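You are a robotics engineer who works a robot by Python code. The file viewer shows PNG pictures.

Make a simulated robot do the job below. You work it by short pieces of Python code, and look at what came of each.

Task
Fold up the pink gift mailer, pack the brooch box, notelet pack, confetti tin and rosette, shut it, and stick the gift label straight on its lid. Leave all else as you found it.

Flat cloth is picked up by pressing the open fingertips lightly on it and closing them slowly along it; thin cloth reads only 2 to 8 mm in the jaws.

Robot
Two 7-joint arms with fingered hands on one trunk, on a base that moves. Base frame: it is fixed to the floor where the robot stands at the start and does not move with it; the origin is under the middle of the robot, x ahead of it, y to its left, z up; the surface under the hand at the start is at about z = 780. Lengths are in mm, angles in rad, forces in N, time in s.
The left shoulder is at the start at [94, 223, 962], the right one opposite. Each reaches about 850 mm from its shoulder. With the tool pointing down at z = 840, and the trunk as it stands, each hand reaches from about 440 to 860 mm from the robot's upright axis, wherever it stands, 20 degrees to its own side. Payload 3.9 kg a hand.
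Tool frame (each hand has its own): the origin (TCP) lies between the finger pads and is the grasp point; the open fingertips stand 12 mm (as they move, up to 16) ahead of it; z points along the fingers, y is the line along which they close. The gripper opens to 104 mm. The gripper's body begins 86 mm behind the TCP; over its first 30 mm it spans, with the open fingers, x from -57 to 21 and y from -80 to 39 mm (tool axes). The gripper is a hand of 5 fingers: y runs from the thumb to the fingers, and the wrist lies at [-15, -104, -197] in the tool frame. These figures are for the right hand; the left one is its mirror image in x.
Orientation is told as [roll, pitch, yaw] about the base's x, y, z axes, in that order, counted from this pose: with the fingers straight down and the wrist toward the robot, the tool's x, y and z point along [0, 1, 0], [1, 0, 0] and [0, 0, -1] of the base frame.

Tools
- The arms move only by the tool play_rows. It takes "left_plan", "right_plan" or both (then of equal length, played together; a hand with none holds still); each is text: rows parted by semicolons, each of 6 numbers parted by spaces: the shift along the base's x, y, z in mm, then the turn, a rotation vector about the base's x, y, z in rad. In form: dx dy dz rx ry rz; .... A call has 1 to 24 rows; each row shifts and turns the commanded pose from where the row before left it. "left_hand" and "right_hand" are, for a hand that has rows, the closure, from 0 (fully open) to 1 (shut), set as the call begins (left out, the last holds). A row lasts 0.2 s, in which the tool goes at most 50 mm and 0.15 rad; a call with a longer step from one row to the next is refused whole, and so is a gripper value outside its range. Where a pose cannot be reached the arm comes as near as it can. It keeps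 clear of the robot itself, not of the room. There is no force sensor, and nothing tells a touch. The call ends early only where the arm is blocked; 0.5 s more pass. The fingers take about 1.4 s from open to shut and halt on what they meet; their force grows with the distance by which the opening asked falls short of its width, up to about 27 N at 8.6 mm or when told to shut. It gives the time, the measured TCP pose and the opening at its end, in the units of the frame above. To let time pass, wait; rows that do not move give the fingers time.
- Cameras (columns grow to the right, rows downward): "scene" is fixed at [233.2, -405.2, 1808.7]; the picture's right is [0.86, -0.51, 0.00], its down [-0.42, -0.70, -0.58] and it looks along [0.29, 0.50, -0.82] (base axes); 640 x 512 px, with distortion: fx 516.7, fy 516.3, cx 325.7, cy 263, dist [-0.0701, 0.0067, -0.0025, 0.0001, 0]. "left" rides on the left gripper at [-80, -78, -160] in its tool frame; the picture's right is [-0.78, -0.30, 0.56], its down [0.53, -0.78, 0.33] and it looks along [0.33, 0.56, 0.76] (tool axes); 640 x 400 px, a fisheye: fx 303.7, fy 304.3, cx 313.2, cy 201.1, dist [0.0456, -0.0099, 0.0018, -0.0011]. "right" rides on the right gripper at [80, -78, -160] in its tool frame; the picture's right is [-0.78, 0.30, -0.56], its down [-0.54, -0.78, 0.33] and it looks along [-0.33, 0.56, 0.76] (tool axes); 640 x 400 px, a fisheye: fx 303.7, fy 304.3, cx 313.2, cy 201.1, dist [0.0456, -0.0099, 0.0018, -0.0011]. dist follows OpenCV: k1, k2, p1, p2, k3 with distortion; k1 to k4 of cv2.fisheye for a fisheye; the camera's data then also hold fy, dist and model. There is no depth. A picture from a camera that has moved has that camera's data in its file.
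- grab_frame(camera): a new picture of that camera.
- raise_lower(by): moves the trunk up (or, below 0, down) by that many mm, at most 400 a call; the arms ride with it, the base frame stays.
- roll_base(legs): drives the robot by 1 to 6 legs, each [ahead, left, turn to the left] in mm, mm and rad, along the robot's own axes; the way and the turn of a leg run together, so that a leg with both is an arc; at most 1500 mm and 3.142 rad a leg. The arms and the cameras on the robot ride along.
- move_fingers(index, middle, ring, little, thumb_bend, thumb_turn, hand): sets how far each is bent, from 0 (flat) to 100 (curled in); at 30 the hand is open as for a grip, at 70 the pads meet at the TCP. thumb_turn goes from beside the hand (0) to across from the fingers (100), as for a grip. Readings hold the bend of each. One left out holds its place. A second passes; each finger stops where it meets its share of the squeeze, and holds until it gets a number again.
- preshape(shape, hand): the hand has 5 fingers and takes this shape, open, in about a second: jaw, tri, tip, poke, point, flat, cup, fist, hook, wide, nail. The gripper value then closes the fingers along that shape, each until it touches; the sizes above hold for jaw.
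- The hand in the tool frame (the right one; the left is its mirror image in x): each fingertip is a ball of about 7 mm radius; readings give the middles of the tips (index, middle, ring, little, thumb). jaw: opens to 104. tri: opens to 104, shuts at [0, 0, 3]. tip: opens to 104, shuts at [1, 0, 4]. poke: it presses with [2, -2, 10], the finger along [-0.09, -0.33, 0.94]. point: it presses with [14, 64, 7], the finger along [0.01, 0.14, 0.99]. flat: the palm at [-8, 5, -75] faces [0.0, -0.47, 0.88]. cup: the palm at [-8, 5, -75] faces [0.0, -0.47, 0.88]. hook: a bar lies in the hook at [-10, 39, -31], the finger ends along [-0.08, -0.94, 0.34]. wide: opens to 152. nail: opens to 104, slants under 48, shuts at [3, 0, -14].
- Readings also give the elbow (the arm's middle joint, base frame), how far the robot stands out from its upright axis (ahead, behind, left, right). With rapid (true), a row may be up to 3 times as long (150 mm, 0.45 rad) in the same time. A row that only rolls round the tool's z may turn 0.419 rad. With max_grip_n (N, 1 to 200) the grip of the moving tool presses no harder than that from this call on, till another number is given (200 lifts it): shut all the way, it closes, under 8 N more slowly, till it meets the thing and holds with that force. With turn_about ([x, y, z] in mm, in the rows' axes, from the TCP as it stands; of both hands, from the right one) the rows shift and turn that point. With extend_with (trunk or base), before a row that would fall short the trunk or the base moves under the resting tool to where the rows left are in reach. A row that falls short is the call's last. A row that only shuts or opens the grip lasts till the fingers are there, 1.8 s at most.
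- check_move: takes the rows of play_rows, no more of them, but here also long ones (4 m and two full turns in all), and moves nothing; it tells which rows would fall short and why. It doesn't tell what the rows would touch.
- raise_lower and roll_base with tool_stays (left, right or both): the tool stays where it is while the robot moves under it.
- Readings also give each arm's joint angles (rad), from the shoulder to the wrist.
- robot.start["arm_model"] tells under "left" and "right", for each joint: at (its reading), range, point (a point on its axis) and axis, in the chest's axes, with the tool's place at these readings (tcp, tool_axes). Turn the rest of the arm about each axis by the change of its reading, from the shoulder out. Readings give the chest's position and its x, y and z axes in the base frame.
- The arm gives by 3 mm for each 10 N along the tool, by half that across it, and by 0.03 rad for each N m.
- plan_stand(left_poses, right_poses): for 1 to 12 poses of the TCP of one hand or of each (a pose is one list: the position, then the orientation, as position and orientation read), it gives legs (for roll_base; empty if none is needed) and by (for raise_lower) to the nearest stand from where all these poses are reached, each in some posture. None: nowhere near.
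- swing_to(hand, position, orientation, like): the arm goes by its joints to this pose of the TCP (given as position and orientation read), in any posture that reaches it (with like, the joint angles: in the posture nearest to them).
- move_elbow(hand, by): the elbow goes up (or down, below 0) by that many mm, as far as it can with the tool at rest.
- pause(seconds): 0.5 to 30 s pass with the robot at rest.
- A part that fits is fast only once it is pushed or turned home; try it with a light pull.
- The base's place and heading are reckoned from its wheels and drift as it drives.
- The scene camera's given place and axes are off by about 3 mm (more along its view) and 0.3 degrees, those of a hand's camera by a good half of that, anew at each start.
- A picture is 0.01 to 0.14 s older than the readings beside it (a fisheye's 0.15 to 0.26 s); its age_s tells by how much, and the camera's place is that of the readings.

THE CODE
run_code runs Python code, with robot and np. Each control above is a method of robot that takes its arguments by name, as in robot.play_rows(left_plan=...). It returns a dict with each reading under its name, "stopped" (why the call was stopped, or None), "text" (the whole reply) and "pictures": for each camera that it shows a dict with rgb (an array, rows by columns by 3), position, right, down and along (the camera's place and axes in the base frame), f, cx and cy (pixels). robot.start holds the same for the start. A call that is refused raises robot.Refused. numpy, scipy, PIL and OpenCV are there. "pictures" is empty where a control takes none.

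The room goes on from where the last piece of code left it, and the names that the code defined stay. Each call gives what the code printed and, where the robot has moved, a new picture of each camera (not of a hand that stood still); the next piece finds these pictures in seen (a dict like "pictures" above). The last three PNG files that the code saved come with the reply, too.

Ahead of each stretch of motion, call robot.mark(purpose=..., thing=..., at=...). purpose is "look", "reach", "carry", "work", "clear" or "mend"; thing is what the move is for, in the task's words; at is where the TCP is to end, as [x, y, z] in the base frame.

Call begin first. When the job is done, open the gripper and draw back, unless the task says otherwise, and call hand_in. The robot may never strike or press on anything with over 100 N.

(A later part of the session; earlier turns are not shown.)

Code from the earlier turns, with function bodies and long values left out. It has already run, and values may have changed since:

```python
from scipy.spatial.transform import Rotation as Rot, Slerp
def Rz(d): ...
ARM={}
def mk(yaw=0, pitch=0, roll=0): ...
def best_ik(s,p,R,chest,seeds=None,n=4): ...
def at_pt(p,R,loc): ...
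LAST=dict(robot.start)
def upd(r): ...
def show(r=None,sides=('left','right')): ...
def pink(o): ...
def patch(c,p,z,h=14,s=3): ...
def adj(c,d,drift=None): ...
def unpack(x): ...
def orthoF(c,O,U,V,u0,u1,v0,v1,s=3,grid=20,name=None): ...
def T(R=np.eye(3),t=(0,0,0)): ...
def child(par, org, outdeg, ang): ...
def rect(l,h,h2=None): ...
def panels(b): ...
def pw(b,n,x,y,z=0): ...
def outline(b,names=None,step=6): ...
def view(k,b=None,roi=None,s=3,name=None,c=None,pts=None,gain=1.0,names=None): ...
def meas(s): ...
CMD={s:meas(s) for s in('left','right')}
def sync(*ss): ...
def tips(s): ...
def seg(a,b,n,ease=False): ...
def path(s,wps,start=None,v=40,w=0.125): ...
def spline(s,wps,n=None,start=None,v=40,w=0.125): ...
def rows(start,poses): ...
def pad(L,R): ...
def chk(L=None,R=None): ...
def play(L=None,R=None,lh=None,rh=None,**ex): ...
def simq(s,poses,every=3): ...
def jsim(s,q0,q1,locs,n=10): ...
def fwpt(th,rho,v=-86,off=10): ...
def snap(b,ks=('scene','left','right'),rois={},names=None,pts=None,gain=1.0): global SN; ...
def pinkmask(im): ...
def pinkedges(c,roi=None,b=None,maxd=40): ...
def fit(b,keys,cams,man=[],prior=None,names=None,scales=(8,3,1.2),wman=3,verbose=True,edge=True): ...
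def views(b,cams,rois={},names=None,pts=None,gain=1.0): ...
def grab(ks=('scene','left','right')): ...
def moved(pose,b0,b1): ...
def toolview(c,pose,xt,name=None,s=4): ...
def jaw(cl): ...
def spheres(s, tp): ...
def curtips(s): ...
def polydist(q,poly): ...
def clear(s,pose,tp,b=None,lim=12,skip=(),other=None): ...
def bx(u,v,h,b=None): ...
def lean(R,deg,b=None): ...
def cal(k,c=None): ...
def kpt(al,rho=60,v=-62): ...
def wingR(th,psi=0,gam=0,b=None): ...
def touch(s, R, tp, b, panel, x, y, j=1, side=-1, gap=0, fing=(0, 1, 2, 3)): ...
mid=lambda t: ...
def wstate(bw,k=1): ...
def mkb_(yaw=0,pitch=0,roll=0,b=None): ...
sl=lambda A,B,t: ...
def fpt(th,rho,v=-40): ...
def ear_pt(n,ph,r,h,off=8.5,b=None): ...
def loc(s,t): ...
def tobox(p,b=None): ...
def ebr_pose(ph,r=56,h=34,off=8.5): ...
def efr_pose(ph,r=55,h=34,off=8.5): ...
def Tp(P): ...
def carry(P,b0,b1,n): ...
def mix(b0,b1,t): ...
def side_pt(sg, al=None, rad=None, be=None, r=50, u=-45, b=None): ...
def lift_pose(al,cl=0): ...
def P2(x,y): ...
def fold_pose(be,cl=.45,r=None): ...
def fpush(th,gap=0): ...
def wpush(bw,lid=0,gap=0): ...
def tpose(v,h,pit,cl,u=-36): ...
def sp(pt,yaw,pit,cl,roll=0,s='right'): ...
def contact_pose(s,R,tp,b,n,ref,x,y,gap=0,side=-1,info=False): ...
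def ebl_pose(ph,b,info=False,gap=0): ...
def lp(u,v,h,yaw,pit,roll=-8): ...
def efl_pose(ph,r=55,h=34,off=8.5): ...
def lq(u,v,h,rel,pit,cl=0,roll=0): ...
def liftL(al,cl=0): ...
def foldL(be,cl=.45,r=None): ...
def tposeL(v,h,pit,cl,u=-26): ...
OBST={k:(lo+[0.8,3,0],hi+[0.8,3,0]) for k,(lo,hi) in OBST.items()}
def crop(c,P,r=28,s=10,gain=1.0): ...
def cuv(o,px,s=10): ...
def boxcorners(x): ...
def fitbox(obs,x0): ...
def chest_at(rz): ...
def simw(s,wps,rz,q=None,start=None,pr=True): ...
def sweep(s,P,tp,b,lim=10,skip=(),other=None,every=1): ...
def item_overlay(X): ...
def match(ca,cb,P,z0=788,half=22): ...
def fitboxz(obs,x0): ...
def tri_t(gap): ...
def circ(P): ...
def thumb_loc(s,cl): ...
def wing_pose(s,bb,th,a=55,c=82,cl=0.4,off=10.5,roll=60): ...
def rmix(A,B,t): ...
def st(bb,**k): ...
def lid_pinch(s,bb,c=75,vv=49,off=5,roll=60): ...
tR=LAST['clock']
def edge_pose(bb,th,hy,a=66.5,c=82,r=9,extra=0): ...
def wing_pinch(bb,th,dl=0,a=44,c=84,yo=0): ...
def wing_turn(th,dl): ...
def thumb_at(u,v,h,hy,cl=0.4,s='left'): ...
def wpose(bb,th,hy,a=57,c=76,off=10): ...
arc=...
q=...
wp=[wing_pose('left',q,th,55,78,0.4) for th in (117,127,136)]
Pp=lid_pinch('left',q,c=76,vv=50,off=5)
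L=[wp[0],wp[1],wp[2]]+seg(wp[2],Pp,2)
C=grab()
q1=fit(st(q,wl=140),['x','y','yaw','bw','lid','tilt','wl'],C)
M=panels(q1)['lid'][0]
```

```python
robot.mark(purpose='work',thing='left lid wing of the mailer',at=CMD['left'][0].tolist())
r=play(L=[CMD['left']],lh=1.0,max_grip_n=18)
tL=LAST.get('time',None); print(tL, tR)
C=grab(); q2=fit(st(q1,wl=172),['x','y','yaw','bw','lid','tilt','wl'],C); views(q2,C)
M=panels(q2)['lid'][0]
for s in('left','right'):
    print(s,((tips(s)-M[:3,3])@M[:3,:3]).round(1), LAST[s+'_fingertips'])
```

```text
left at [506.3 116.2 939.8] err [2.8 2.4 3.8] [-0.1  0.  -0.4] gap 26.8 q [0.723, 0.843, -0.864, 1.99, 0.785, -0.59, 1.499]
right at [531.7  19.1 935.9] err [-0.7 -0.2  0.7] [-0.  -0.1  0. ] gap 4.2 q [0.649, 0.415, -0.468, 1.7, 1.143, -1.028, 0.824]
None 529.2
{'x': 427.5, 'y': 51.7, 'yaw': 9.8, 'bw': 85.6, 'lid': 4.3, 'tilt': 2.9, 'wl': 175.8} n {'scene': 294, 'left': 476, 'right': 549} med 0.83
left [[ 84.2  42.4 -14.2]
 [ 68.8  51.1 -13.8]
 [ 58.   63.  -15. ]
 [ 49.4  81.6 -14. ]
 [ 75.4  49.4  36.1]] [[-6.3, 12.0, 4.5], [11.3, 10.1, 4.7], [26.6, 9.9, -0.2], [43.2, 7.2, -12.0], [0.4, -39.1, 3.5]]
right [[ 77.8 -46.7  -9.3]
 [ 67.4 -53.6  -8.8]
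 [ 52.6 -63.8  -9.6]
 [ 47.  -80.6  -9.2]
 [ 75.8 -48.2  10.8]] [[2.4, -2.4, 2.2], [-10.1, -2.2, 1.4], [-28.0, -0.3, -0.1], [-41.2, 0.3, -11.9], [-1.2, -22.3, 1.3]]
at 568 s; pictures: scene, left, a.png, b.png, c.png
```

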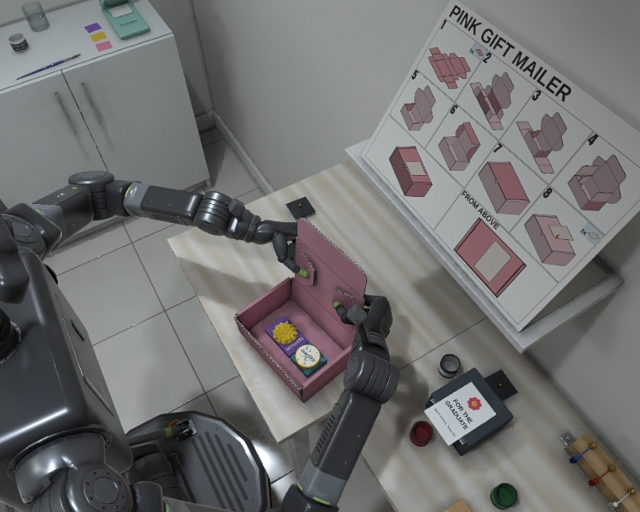

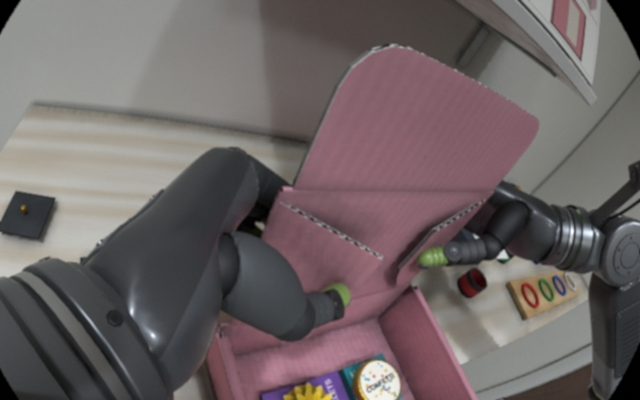

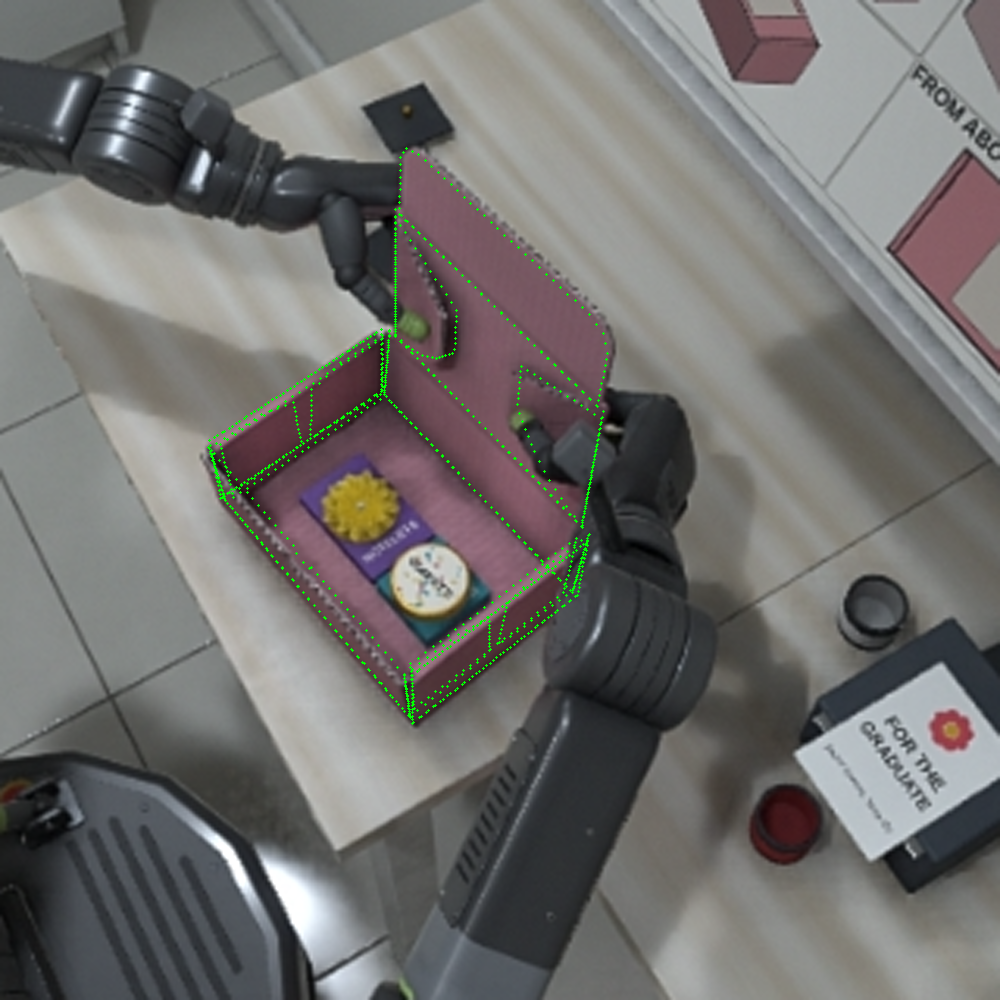

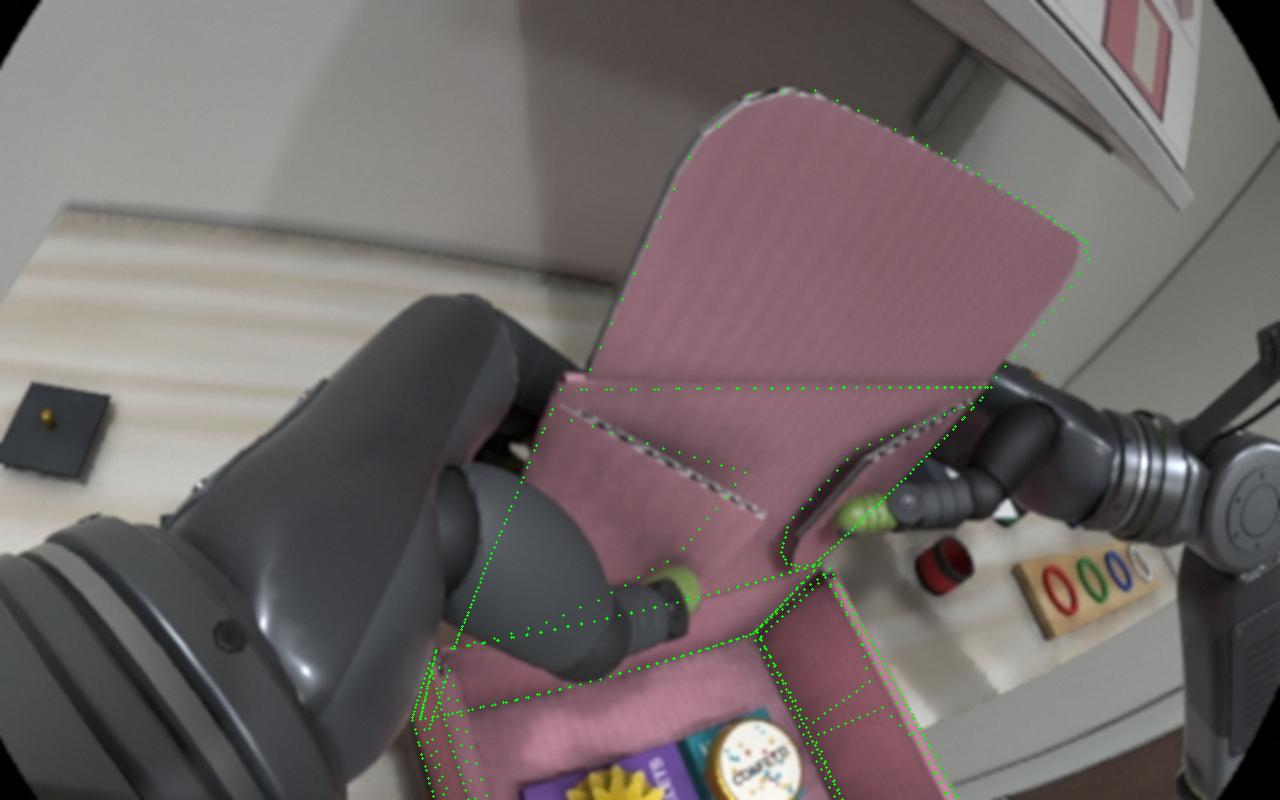

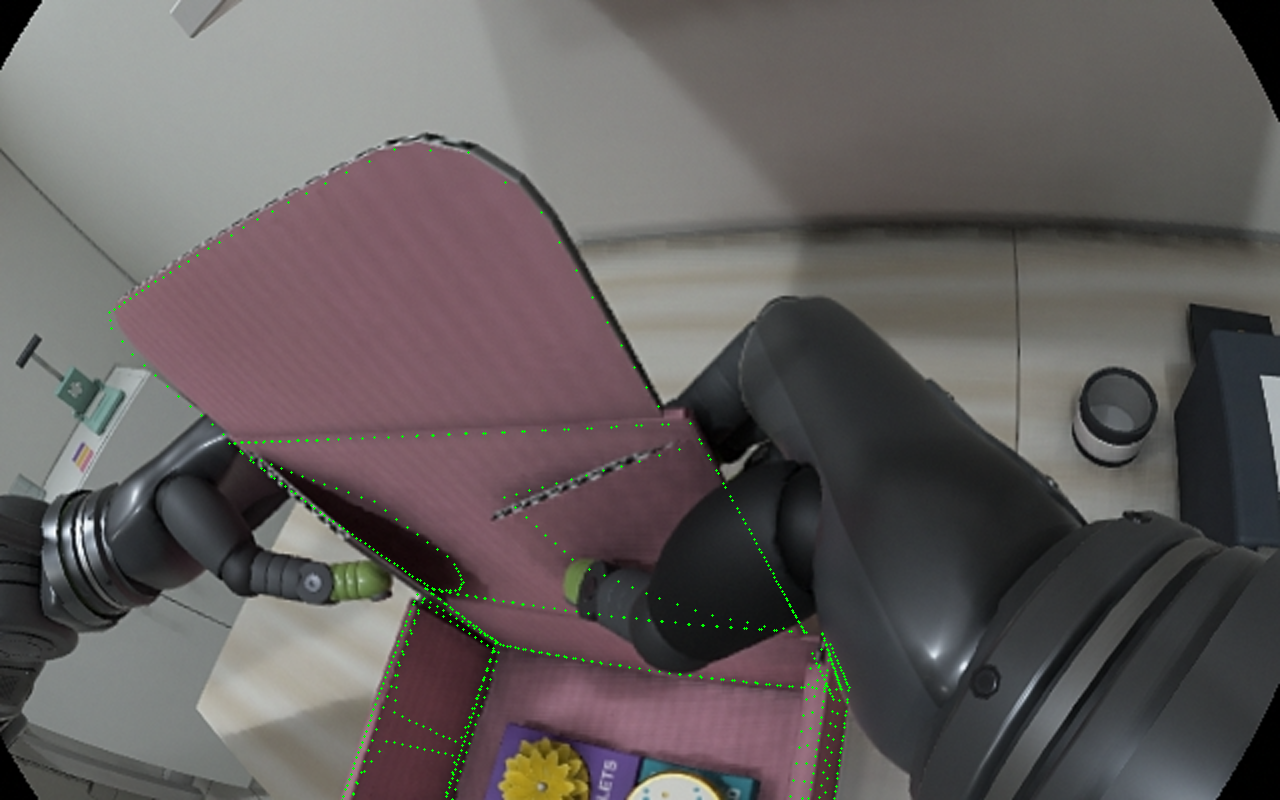

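```python
r=upd(robot.pause(seconds=0.5))
print([k for k in LAST.keys()])
print(LAST['left_finger_gap'],LAST['right_finger_gap'])
C=grab(); q2=fit(st(q2,wl=172),['x','y','yaw','bw','lid','tilt','wl'],C); views(q2,C)
M=panels(q2)['lid'][0]
for s in('left','right'):
    print(s,((tips(s)-M[:3,3])@M[:3,:3]).round(1), LAST[s+'_fingertips'])
```

```text
['stopped', 'text', 'clock', 'left_position', 'left_orientation', 'left_finger_gap', 'left_shape', 'left_bend', 'left_fingertips', 'left_joint angles', 'left_elbow', 'right_position', 'right_orientation', 'right_finger_gap', 'right_shape', 'right_bend', 'right_fingertips', 'right_joint angles', 'right_elbow', 'trunk travel left (down, up)', 'robot x, y, heading', 'stands out', 'chest position', 'chest axes', 'pictures', 'arm_model', "left joints allow a turn about the tool's z of", "right joints allow a turn about the tool's z of", 'right hand out of reach, approached as far as the arm can', 'left hand out of reach, approached as far as the arm can']
2.8 4.5
{'x': 422.5, 'y': 47.5, 'yaw': 13.0, 'bw': 83.7, 'lid': 5.7, 'tilt': 3.1, 'wl': 178.5} n {'scene': 293, 'left': 486, 'right': 602} med 0.64
left [[ 85.3  42.7  -5.6]
 [ 71.5  51.2  -7.9]
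 [ 59.2  63.1 -13.1]
 [ 52.3  79.7 -20.1]
 [ 79.5  48.7  13.2]] [[-6.5, -0.4, 3.4], [9.9, -0.2, 2.9], [26.9, 2.7, -1.4], [42.0, 7.3, -12.6], [-0.9, -20.2, 2.1]]
right [[ 79.2 -48.2  -8.2]
 [ 68.7 -55.   -7.5]
 [ 53.7 -65.4  -7.5]
 [ 48.3 -82.1  -6.7]
 [ 74.9 -48.6  12.6]] [[2.4, -2.4, 2.2], [-10.1, -2.2, 1.4], [-28.2, -0.8, -0.1], [-41.2, 0.3, -11.9], [-3.0, -23.0, 2.4]]
at 569 s; pictures: scene, left, a.png, b.png, c.png
```

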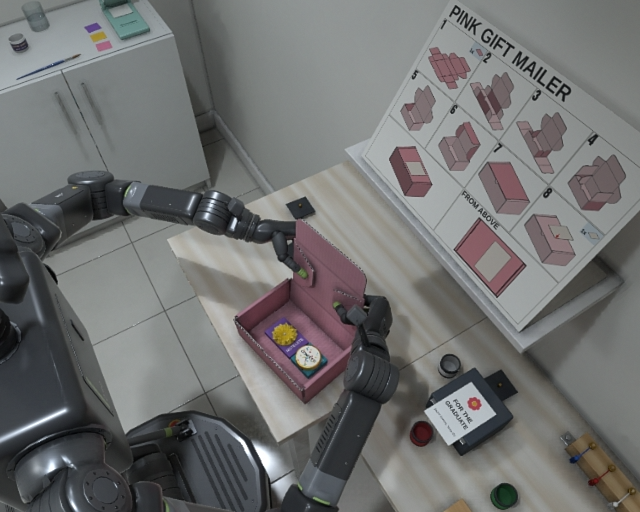

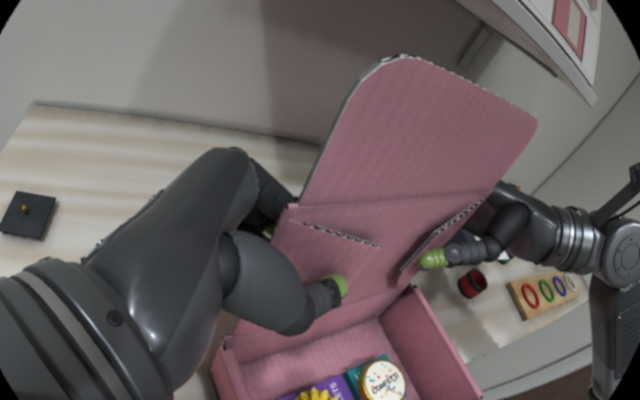

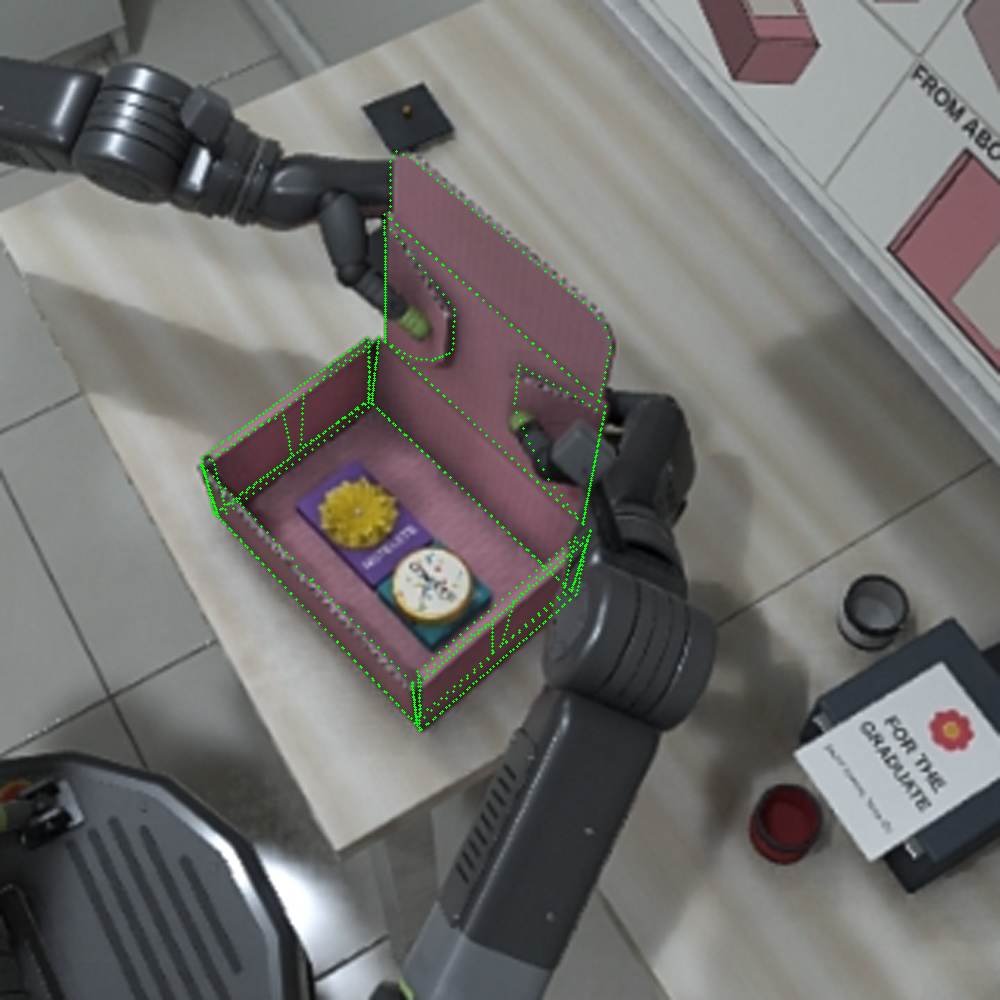

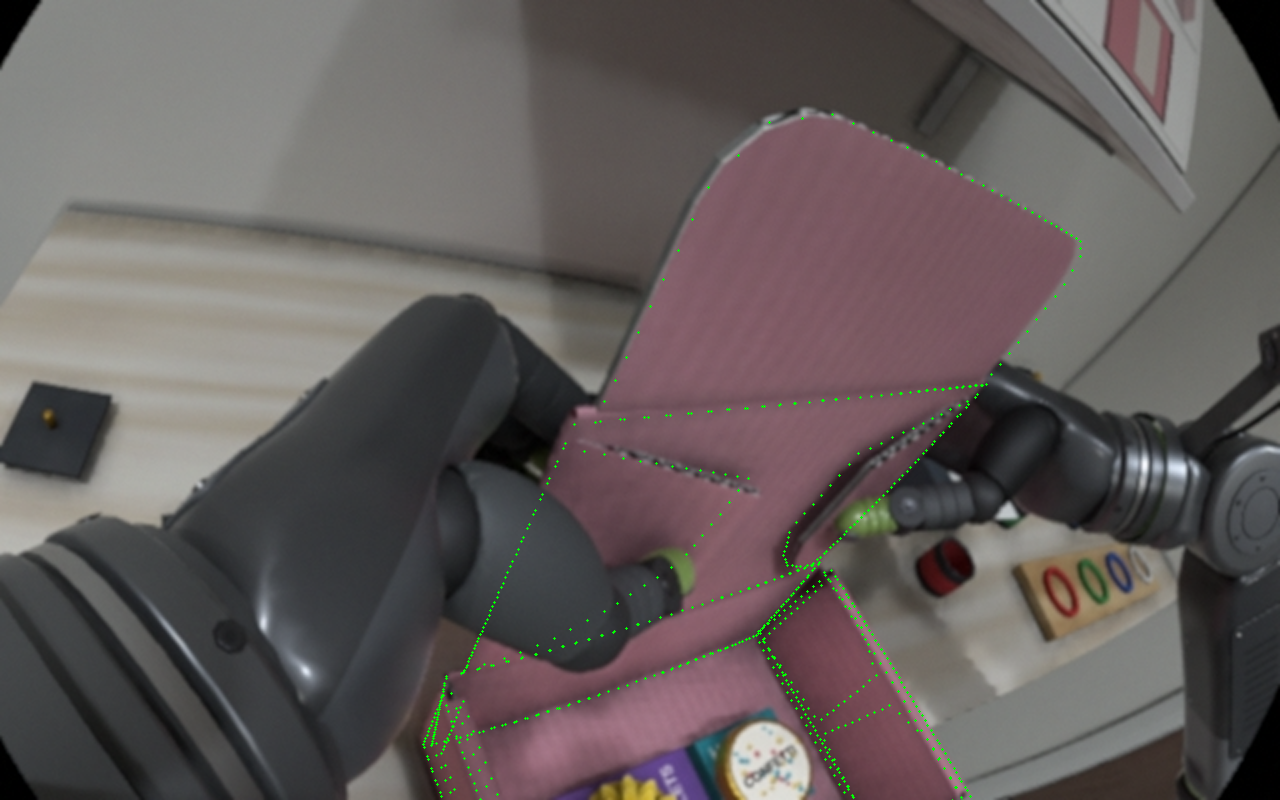

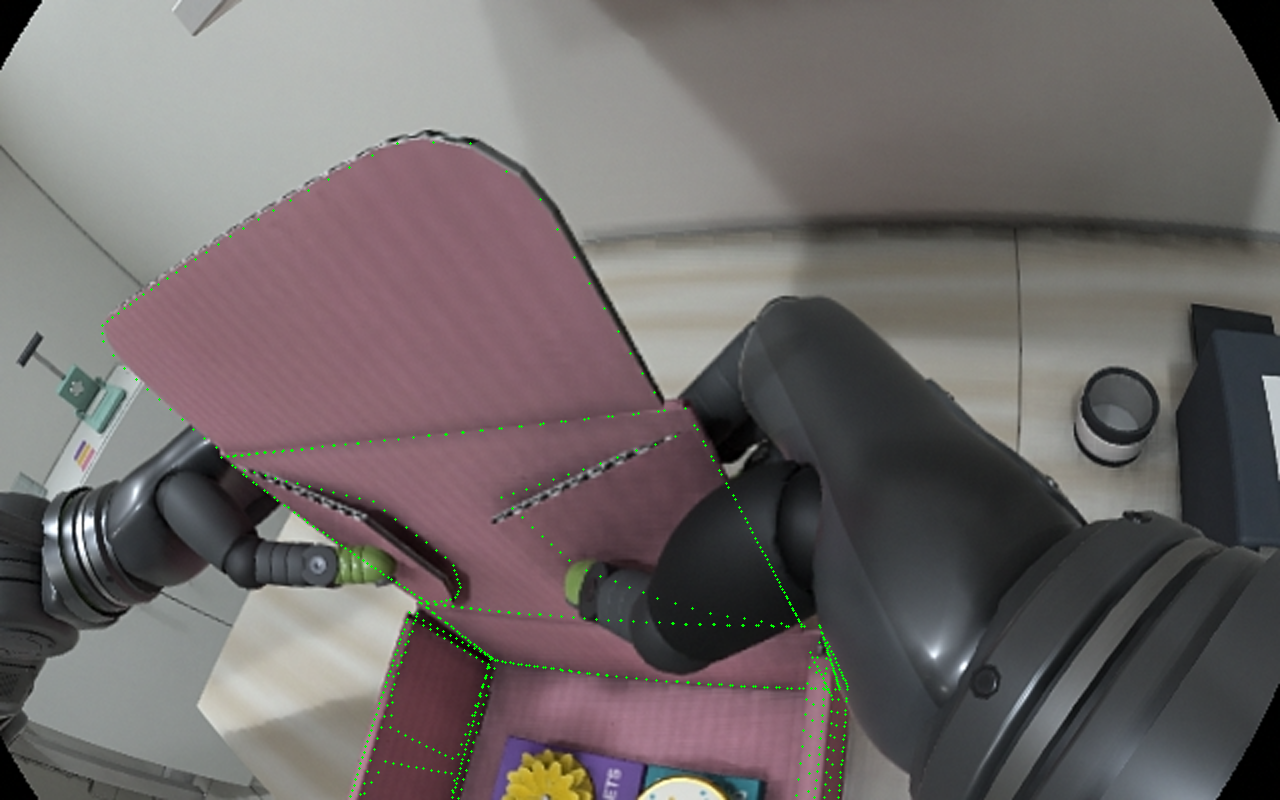

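```python
tL=568.0
b=st(q2,tuck=0)
def fing_loc(s,cl): 
    j=jaw(cl); return loc(s,(j[0]+j[1])/2)
def tuck_f(bb,ph,a,vv,pitch,cl=0.4,off=9,hy=None):
    P=pw(st(bb,tuck=ph),'tuck',a,vv,-off); R=mk(bb['yaw'] if hy is None else hy,pitch,0)
    return at_pt(P,R,fing_loc('right',cl)),R
sync('right')
cur=CMD['right']; Rb=Rz(b['yaw'])
w1=(cur[0]+Rb@[-16,-40,6],cur[1])
w2=(cur[0]+Rb@[-20,-80,35],mk(10,0,52))
w3=(cur[0]+Rb@[-15,-60,105],mk(12,0,30))
w4=tuck_f(b,0,66,38,0,off=30)
w5=tuck_f(b,0,62,38,0,off=12)
Rp=spline('right',[w1,w2,w3,w4,w5],v=35)
print(len(Rp))
bb=st(b,wr=105)
sweep('right',Rp,jaw(0.4),bb,lim=12,other=([meas('left')],curtips('left')))
fold=[tuck_f(b,ph,a,38,pt) for ph,a,pt in [(10,60,0),(22,57.5,0),(35,55,0),(48,53,0),(61,51.5,0),(74,50,0),(87,48.5,0),(98,47,0)]]
for (ph,P) in zip([10,22,35,48,61,74,87,98],fold):
    print(ph,P[0].round(0),clear('right',P,jaw(0.4),st(bb,tuck=ph),lim=15,other=(meas('left'),curtips('left'))))
simq('right',Rp+fold,every=2)
print(ARM['right']['rg'].round(2).T)
```

```text
11
right 0 [525. -14. 941.] wr:t -10,tT 1
right 10 [ 483.  103. 1063.] tuck:iT 2,mT 2,rT 3,i 4
10 [ 469.  100. 1063.] tuck:mT -1,iT -1,rT 0,i 2
22 [ 458.   97. 1060.] tuck:mT -1,iT -1,rT 1,i 3
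35 [ 447.   95. 1054.] tuck:mT -1,iT -1,rT 2,i 4
48 [ 437.   92. 1047.] tuck:mT -1,iT -1,rT 2,i 5
61 [ 429.   91. 1038.] tuck:mT -1,iT -1,rT 3,i 5
74 [ 424.   89. 1028.] tuck:mT -1,iT -1,rT 3,m 5
87 [ 421.   89. 1017.] tuck:mT -1,iT -1,rT 3,m 5
98 [ 421.   89. 1008.] tuck:mT -1,iT -1,rT 3,m 4
1 [ 0.66  0.55 -0.39  1.72  1.3  -1.1   0.69] 0.0 0.0 elb [ 200. -343.  931.] wr [ 453. -233. 1057.]
3 [ 0.85  0.6  -0.46  1.76  1.22 -1.26  0.73] 0.0 0.0 elb [ 235. -354.  973.] wr [ 454. -222. 1136.]
5 [ 1.09  0.54 -0.6   1.77  1.1  -1.46  0.8 ] 0.0 0.0 elb [ 279. -337. 1020.] wr [ 451. -171. 1207.]
7 [ 1.28  0.35 -0.8   1.74  0.92 -1.62  0.91] 0.0 0.0 elb [ 324. -276. 1061.] wr [ 436.  -61. 1243.]
9 [ 1.44  0.11 -0.99  1.62  0.8  -1.77  0.97] 0.0 0.0 elb [ 349. -196. 1104.] wr [ 410.   55. 1262.]
11 [ 1.44  0.11 -1.01  1.75  0.8  -1.88  1.05] 0.0 0.0 elb [ 348. -196. 1103.] wr [ 371.   62. 1260.]
13 [ 1.41  0.13 -1.02  1.85  0.8  -1.92  1.1 ] 0.0 0.0 elb [ 346. -202. 1093.] wr [ 348.   57. 1251.]
15 [ 1.37  0.15 -1.04  1.93  0.79 -1.94  1.15] 0.0 0.0 elb [ 343. -208. 1080.] wr [ 331.   53. 1235.]
17 [ 1.33  0.17 -1.07  1.98  0.76 -1.93  1.18] 0.0 0.0 elb [ 339. -213. 1066.] wr [ 323.   51. 1214.]
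18 [ 1.31  0.17 -1.09  1.98  0.74 -1.91  1.18] 0.0 0.0 elb [ 337. -215. 1061.] wr [ 322.   51. 1205.]
[[-1.15 -0.4  -2.57  0.03 -2.86 -2.01 -3.  ]
 [ 2.97  2.57  2.57  2.51  2.86  2.01  3.  ]]
at 569 s; pictures: none, as the robot has not moved
```

```python
w4=tuck_f(b,0,66,38,3,off=32)
w5=tuck_f(b,0,62,38,3,off=18)
Rp=[cur,cur,(cur[0]+Rb@[-4,-6,0],cur[1]),(cur[0]+Rb@[-11,-22,2],cur[1])]
Rp+=spline('right',[w1,w2,w3,w4,w5],start=Rp[-1],v=35)
chk(R=Rp)
robot.mark(purpose='reach',thing='tuck flap of the mailer',at=w5[0].tolist())
r=play(R=Rp,rh=0.4)
C=grab(); q=fit(st(b,wr=105),['x','y','yaw','bw','lid','tilt','wr','tuck'],C); views(q,C)
M=panels(q)['lid'][0]
for s in('left','right'):
    print(s,((tips(s)-M[:3,3])@M[:3,:3]).round(1))
```

```text
every row is in reach
right fingertips at the last pose, as now bent (base frame): [[485.0, 106.0, 1059.0], [489.0, 94.0, 1060.0], [494.0, 76.0, 1061.0], [498.0, 63.0, 1073.0], [467.0, 97.0, 1057.0]]
left at [505.3 116.9 940.5] err [1.8 3.1 4.5] [-0.4 -0.1 -0.5] gap 1.5 q [0.721, 0.843, -0.862, 1.991, 0.784, -0.59, 1.501]
right at [ 489.1  104.  1062. ] err [ 0.9 -0.2  0.9] [ 0.2 -0.5 -0.4] gap 64.4 q [1.525, 0.164, -1.143, 1.74, 0.843, -1.738, 1.119]
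{'x': 430.0, 'y': 45.2, 'yaw': 15.6, 'bw': 84.5, 'lid': 8.9, 'tilt': 2.7, 'wr': 105.3, 'tuck': 0.3} n {'scene': 235, 'left': 525, 'right': 330} med 0.74
left [[ 81.7  46.2  -7.7]
 [ 69.8  53.2  -7.7]
 [ 58.   62.7 -15.1]
 [ 50.4  79.  -20.1]
 [ 77.6  51.   11.1]]
right [[200.6  45.  -30.4]
 [201.   28.2 -30.1]
 [204.   10.  -29. ]
 [216.1  -4.5 -30.6]
 [197.5  42.2  46.1]]
at 578 s; pictures: scene, right, a.png, b.png, c.png
```

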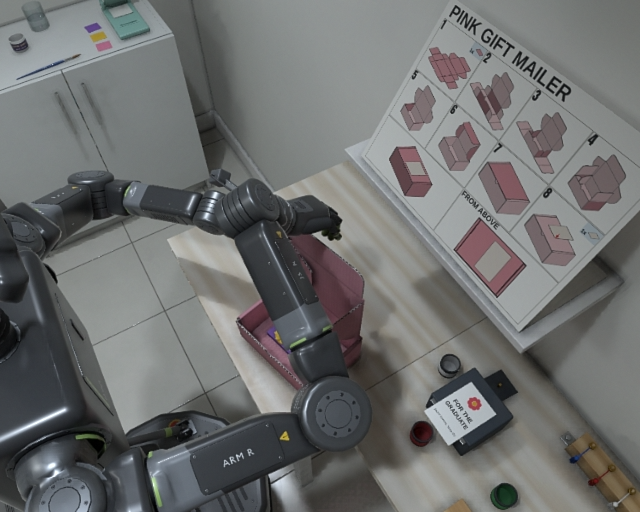

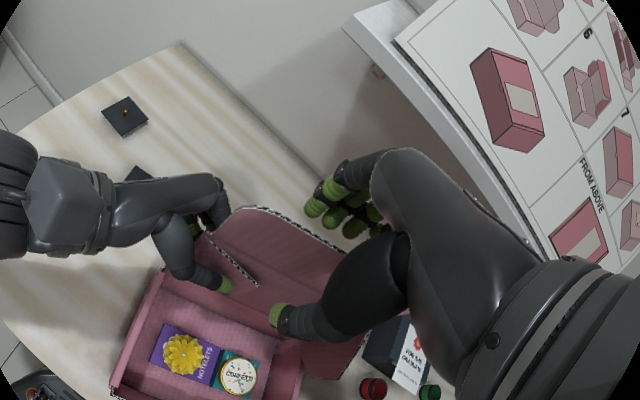

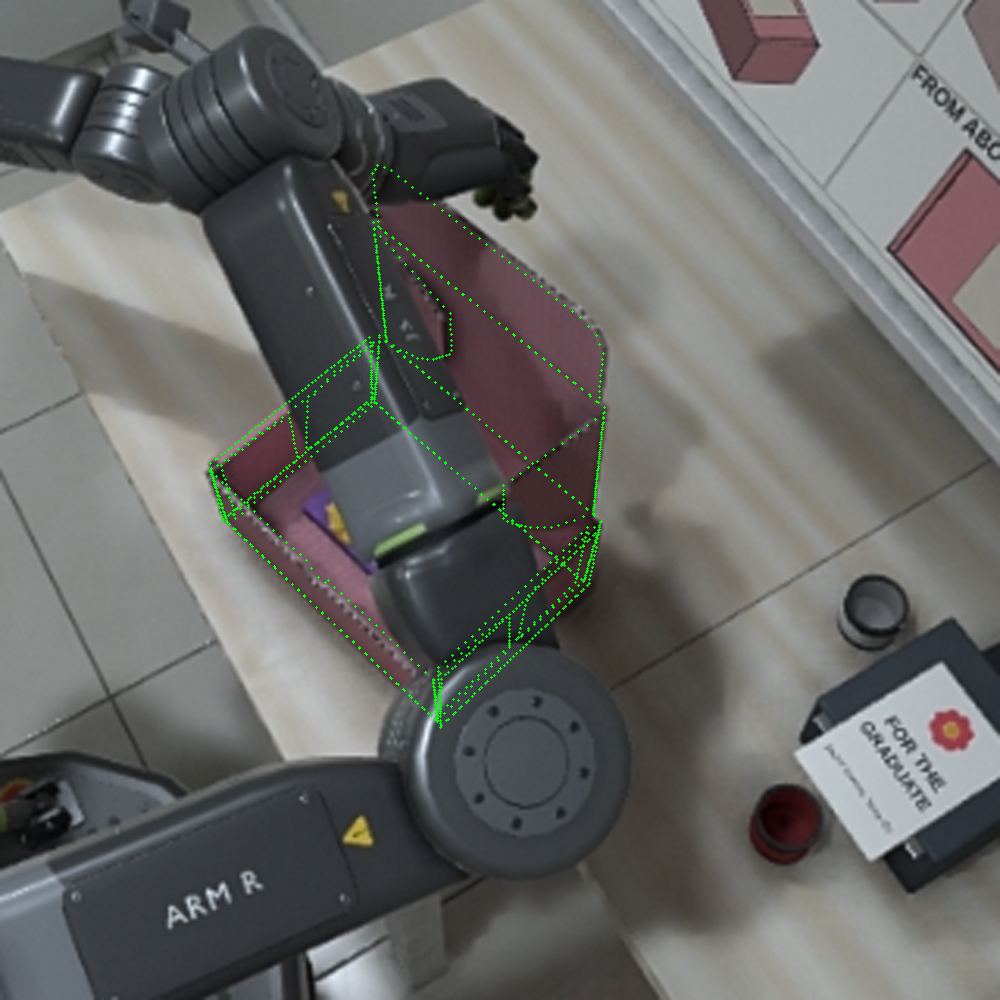

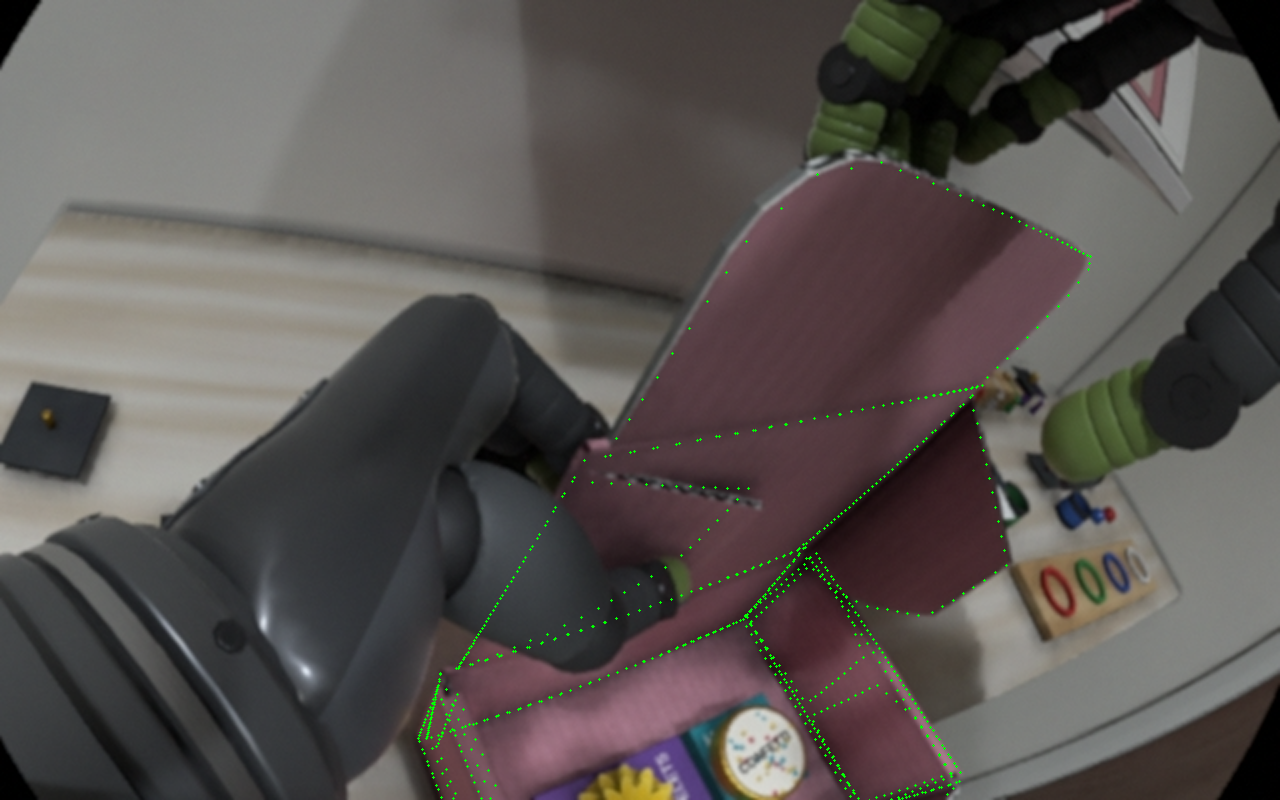

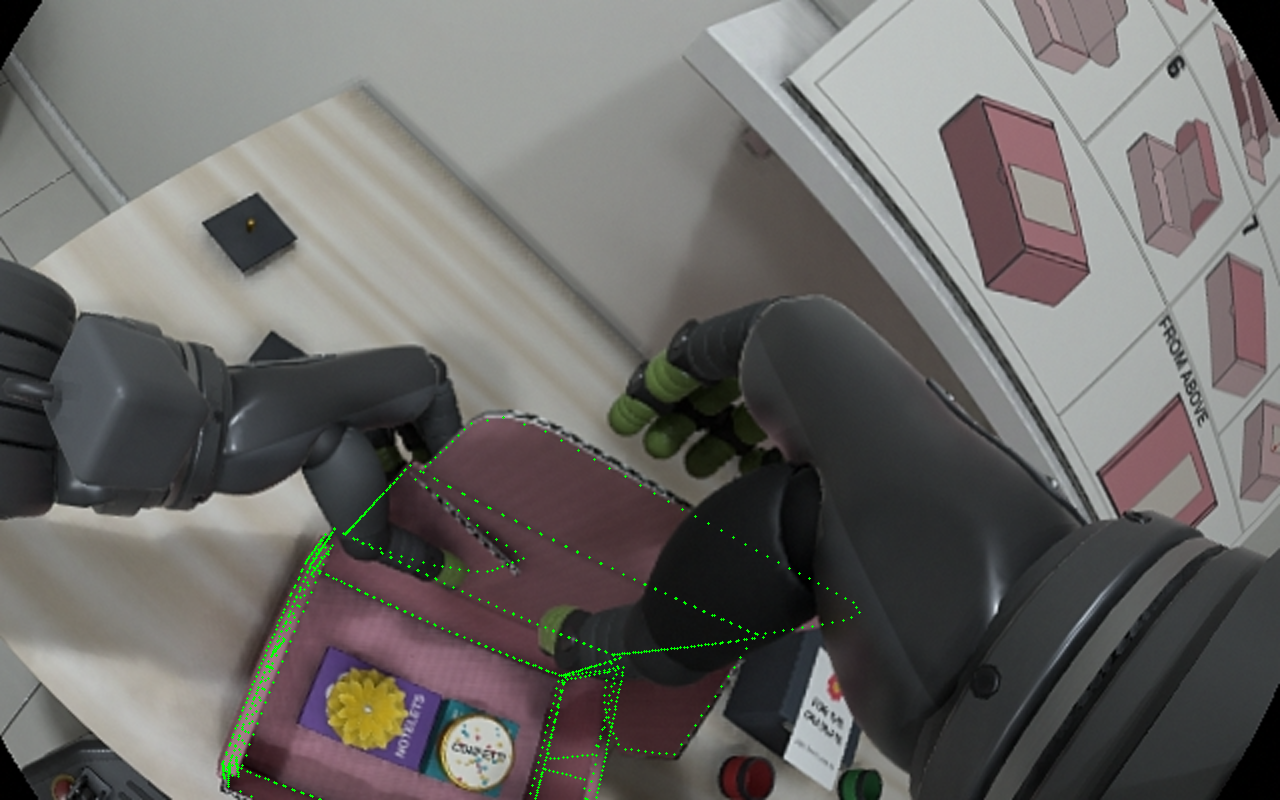

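```python
b=st(q,tuck=0)
PH=[(0,62,3),(9,60.5,5),(20,58.5,8),(32,56.5,11),(44,55,14),(56,53.5,17),(68,52,20),(80,51,23),(91,50,26),(100,49,28)]
fold=[tuck_f(b,ph,a,42,pt) for ph,a,pt in PH]
for (ph,a,pt),P in zip(PH,fold):
    print(ph,P[0].round(0),clear('right',P,jaw(0.4),st(b,tuck=ph),lim=20,other=(meas('left'),curtips('left'))))
Rp=seg(CMD['right'],fold[0],2)+fold[1:5]
robot.mark(purpose='work',thing='tuck flap of the mailer',at=fold[4][0].tolist())
r=play(R=Rp)
C=grab(); q=fit(st(b,tuck=35),['x','y','yaw','bw','lid','tilt','wr','tuck'],C); views(q,C)
M=panels(q)['tuck'][0]
print(((tips('right')-M[:3,3])@M[:3,:3]).round(1))
```

```text
0 [ 467.  102. 1063.] tuck:iT -1,mT -1,rT 0,i 1
9 [ 458.   99. 1061.] tuck:mT -1,iT -1,rT 0,i 2
20 [ 447.   96. 1055.] tuck:mT -1,iT -1,rT 1,i 3
32 [ 437.   93. 1048.] tuck:mT -1,iT -1,rT 1,i 4
44 [ 428.   91. 1039.] tuck:mT -1,iT -1,rT 2,i 4
56 [ 422.   89. 1028.] tuck:mT -1,iT -1,rT 2,i 5
68 [ 417.   88. 1017.] tuck:mT -1,iT -1,rT 2,i 5
80 [ 414.   87. 1005.] tuck:mT -1,iT -1,rT 3,i 5
91 [413.  87. 993.] tuck:mT -1,iT -1,rT 3,i 5
100 [414.  87. 984.] tuck:mT -1,iT -1,rT 3,m 5
left at [504.5 115.2 939.4] err [1.  1.4 3.4] [-0.  -0.1 -0.5] gap 1.7 q [0.719, 0.841, -0.864, 1.995, 0.778, -0.592, 1.503]
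right at [ 429.4   89.9 1039.9] err [ 0.9 -1.   0.9] [ 0.6 -0.8 -0.4] gap 64.5 q [1.497, 0.279, -1.276, 2.136, 0.677, -1.749, 1.356]
{'x': 446.8, 'y': 54.6, 'yaw': 12.5, 'bw': 89.1, 'lid': 9.1, 'tilt': -2.3, 'wr': 113.2, 'tuck': 17.5} n {'scene': 119, 'left': 532, 'right': 382} med 1.01
[[ 50.1  46.9 -10.9]
 [ 50.2  29.4  -9.6]
 [ 52.6  11.7 -12.7]
 [ 63.3  -3.3 -17.2]
 [ 68.3  36.1  65.5]]
at 579 s; pictures: scene, right, a.png, b.png, c.png
```

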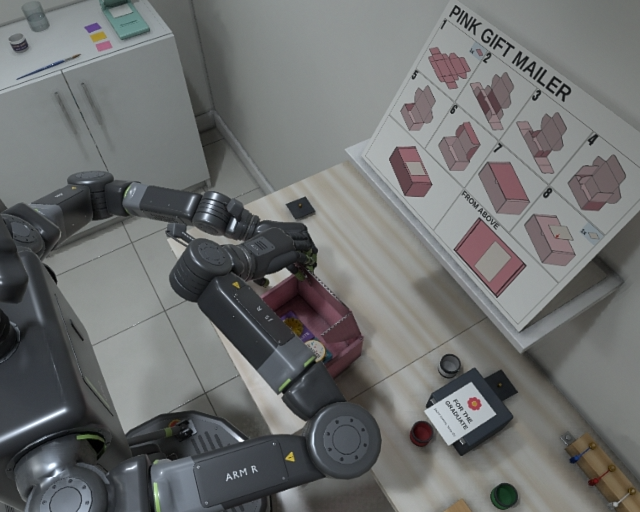

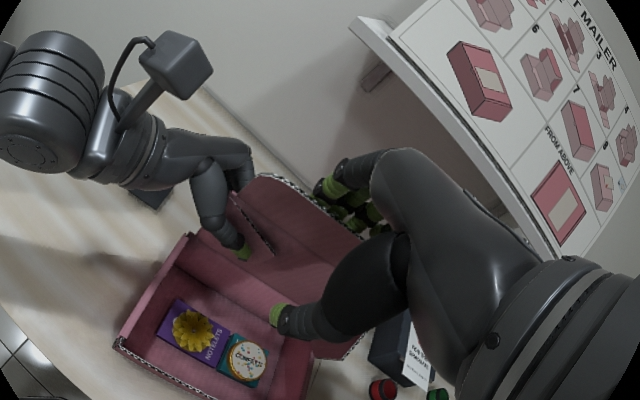

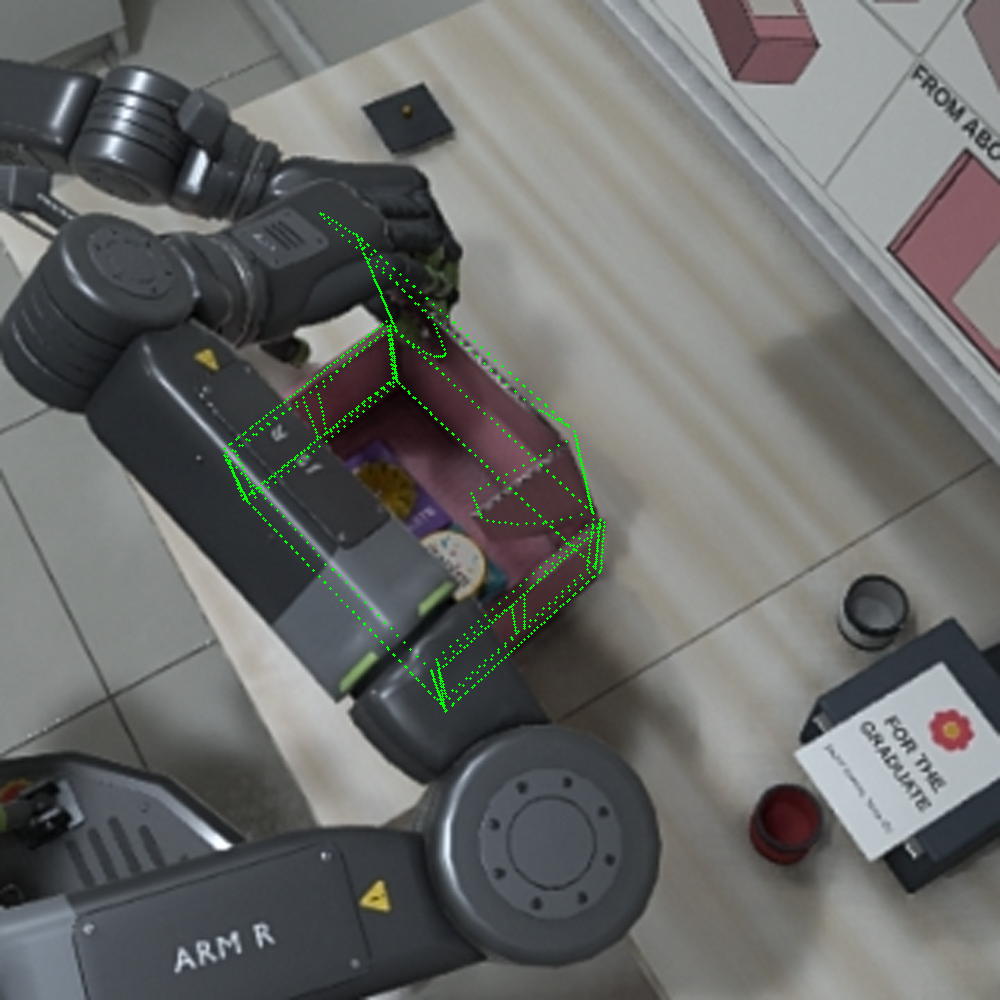

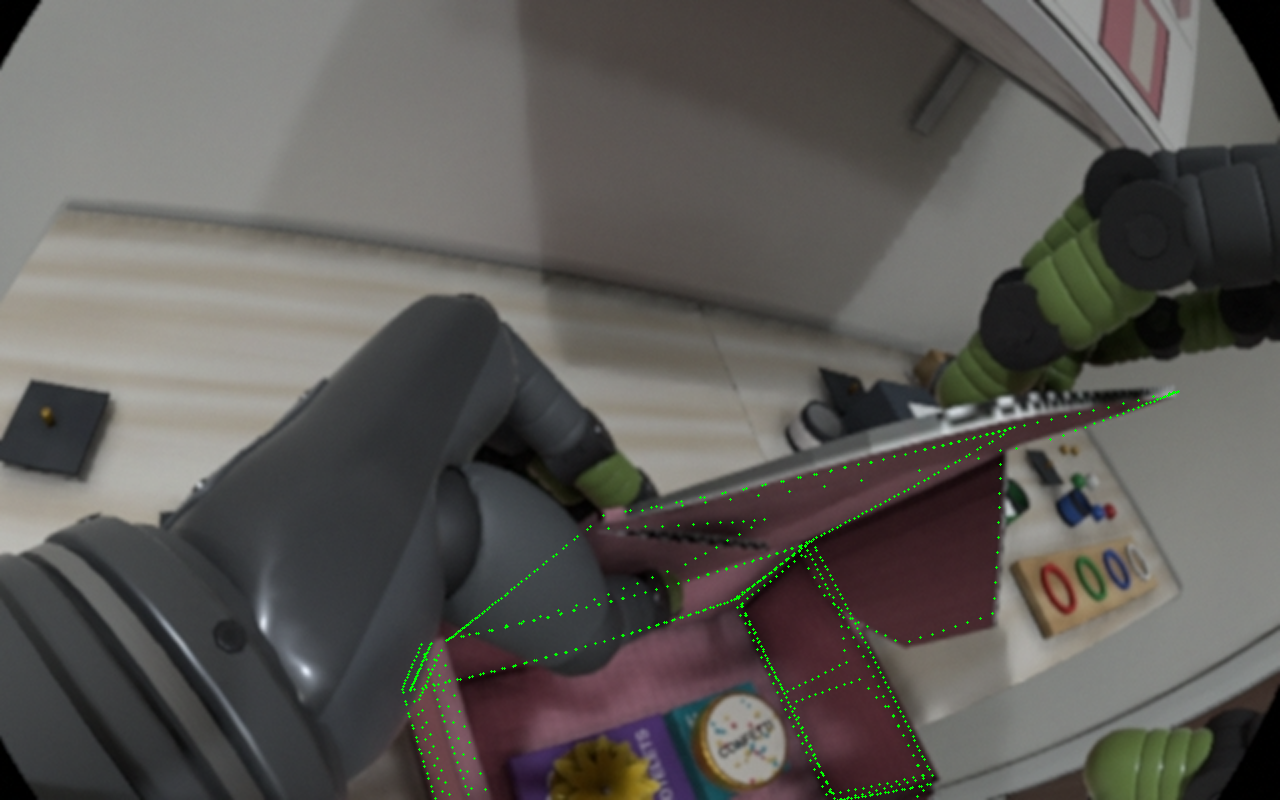

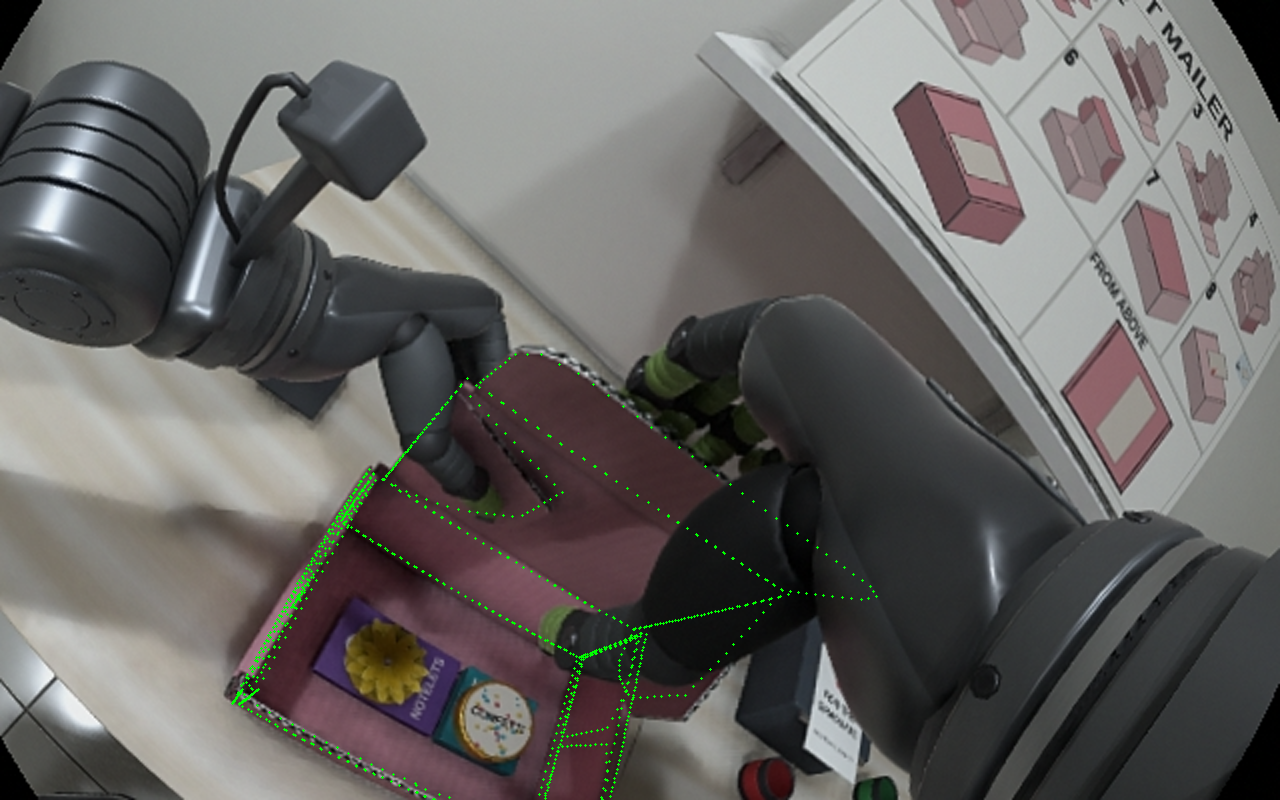

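```python
for t0,l0 in [(3,20),(8,26),(13,32)]:
    qq=fit(st(b,tuck=18,tilt=t0,lid=l0,x=b['x']+5,bw=84,wl=172),['x','y','yaw','bw','lid','tilt','wr','tuck'],C)
    if t0==8: q=qq
views(q,C)
```

```text
{'x': 446.3, 'y': 55.1, 'yaw': 12.4, 'bw': 89.0, 'lid': 9.9, 'tilt': -2.0, 'wr': 112.7, 'tuck': 17.9} n {'scene': 120, 'left': 519, 'right': 390} med 0.93
{'x': 446.1, 'y': 55.2, 'yaw': 11.9, 'bw': 88.3, 'lid': 11.4, 'tilt': -1.9, 'wr': 112.6, 'tuck': 17.0} n {'scene': 121, 'left': 510, 'right': 397} med 0.87
{'x': 439.9, 'y': 53.7, 'yaw': 12.5, 'bw': 100.4, 'lid': 13.3, 'tilt': 13.4, 'wr': 113.6, 'tuck': 18.7} n {'scene': 117, 'left': 508, 'right': 414} med 1.11
at 579 s; pictures: a.png, b.png, c.png
```

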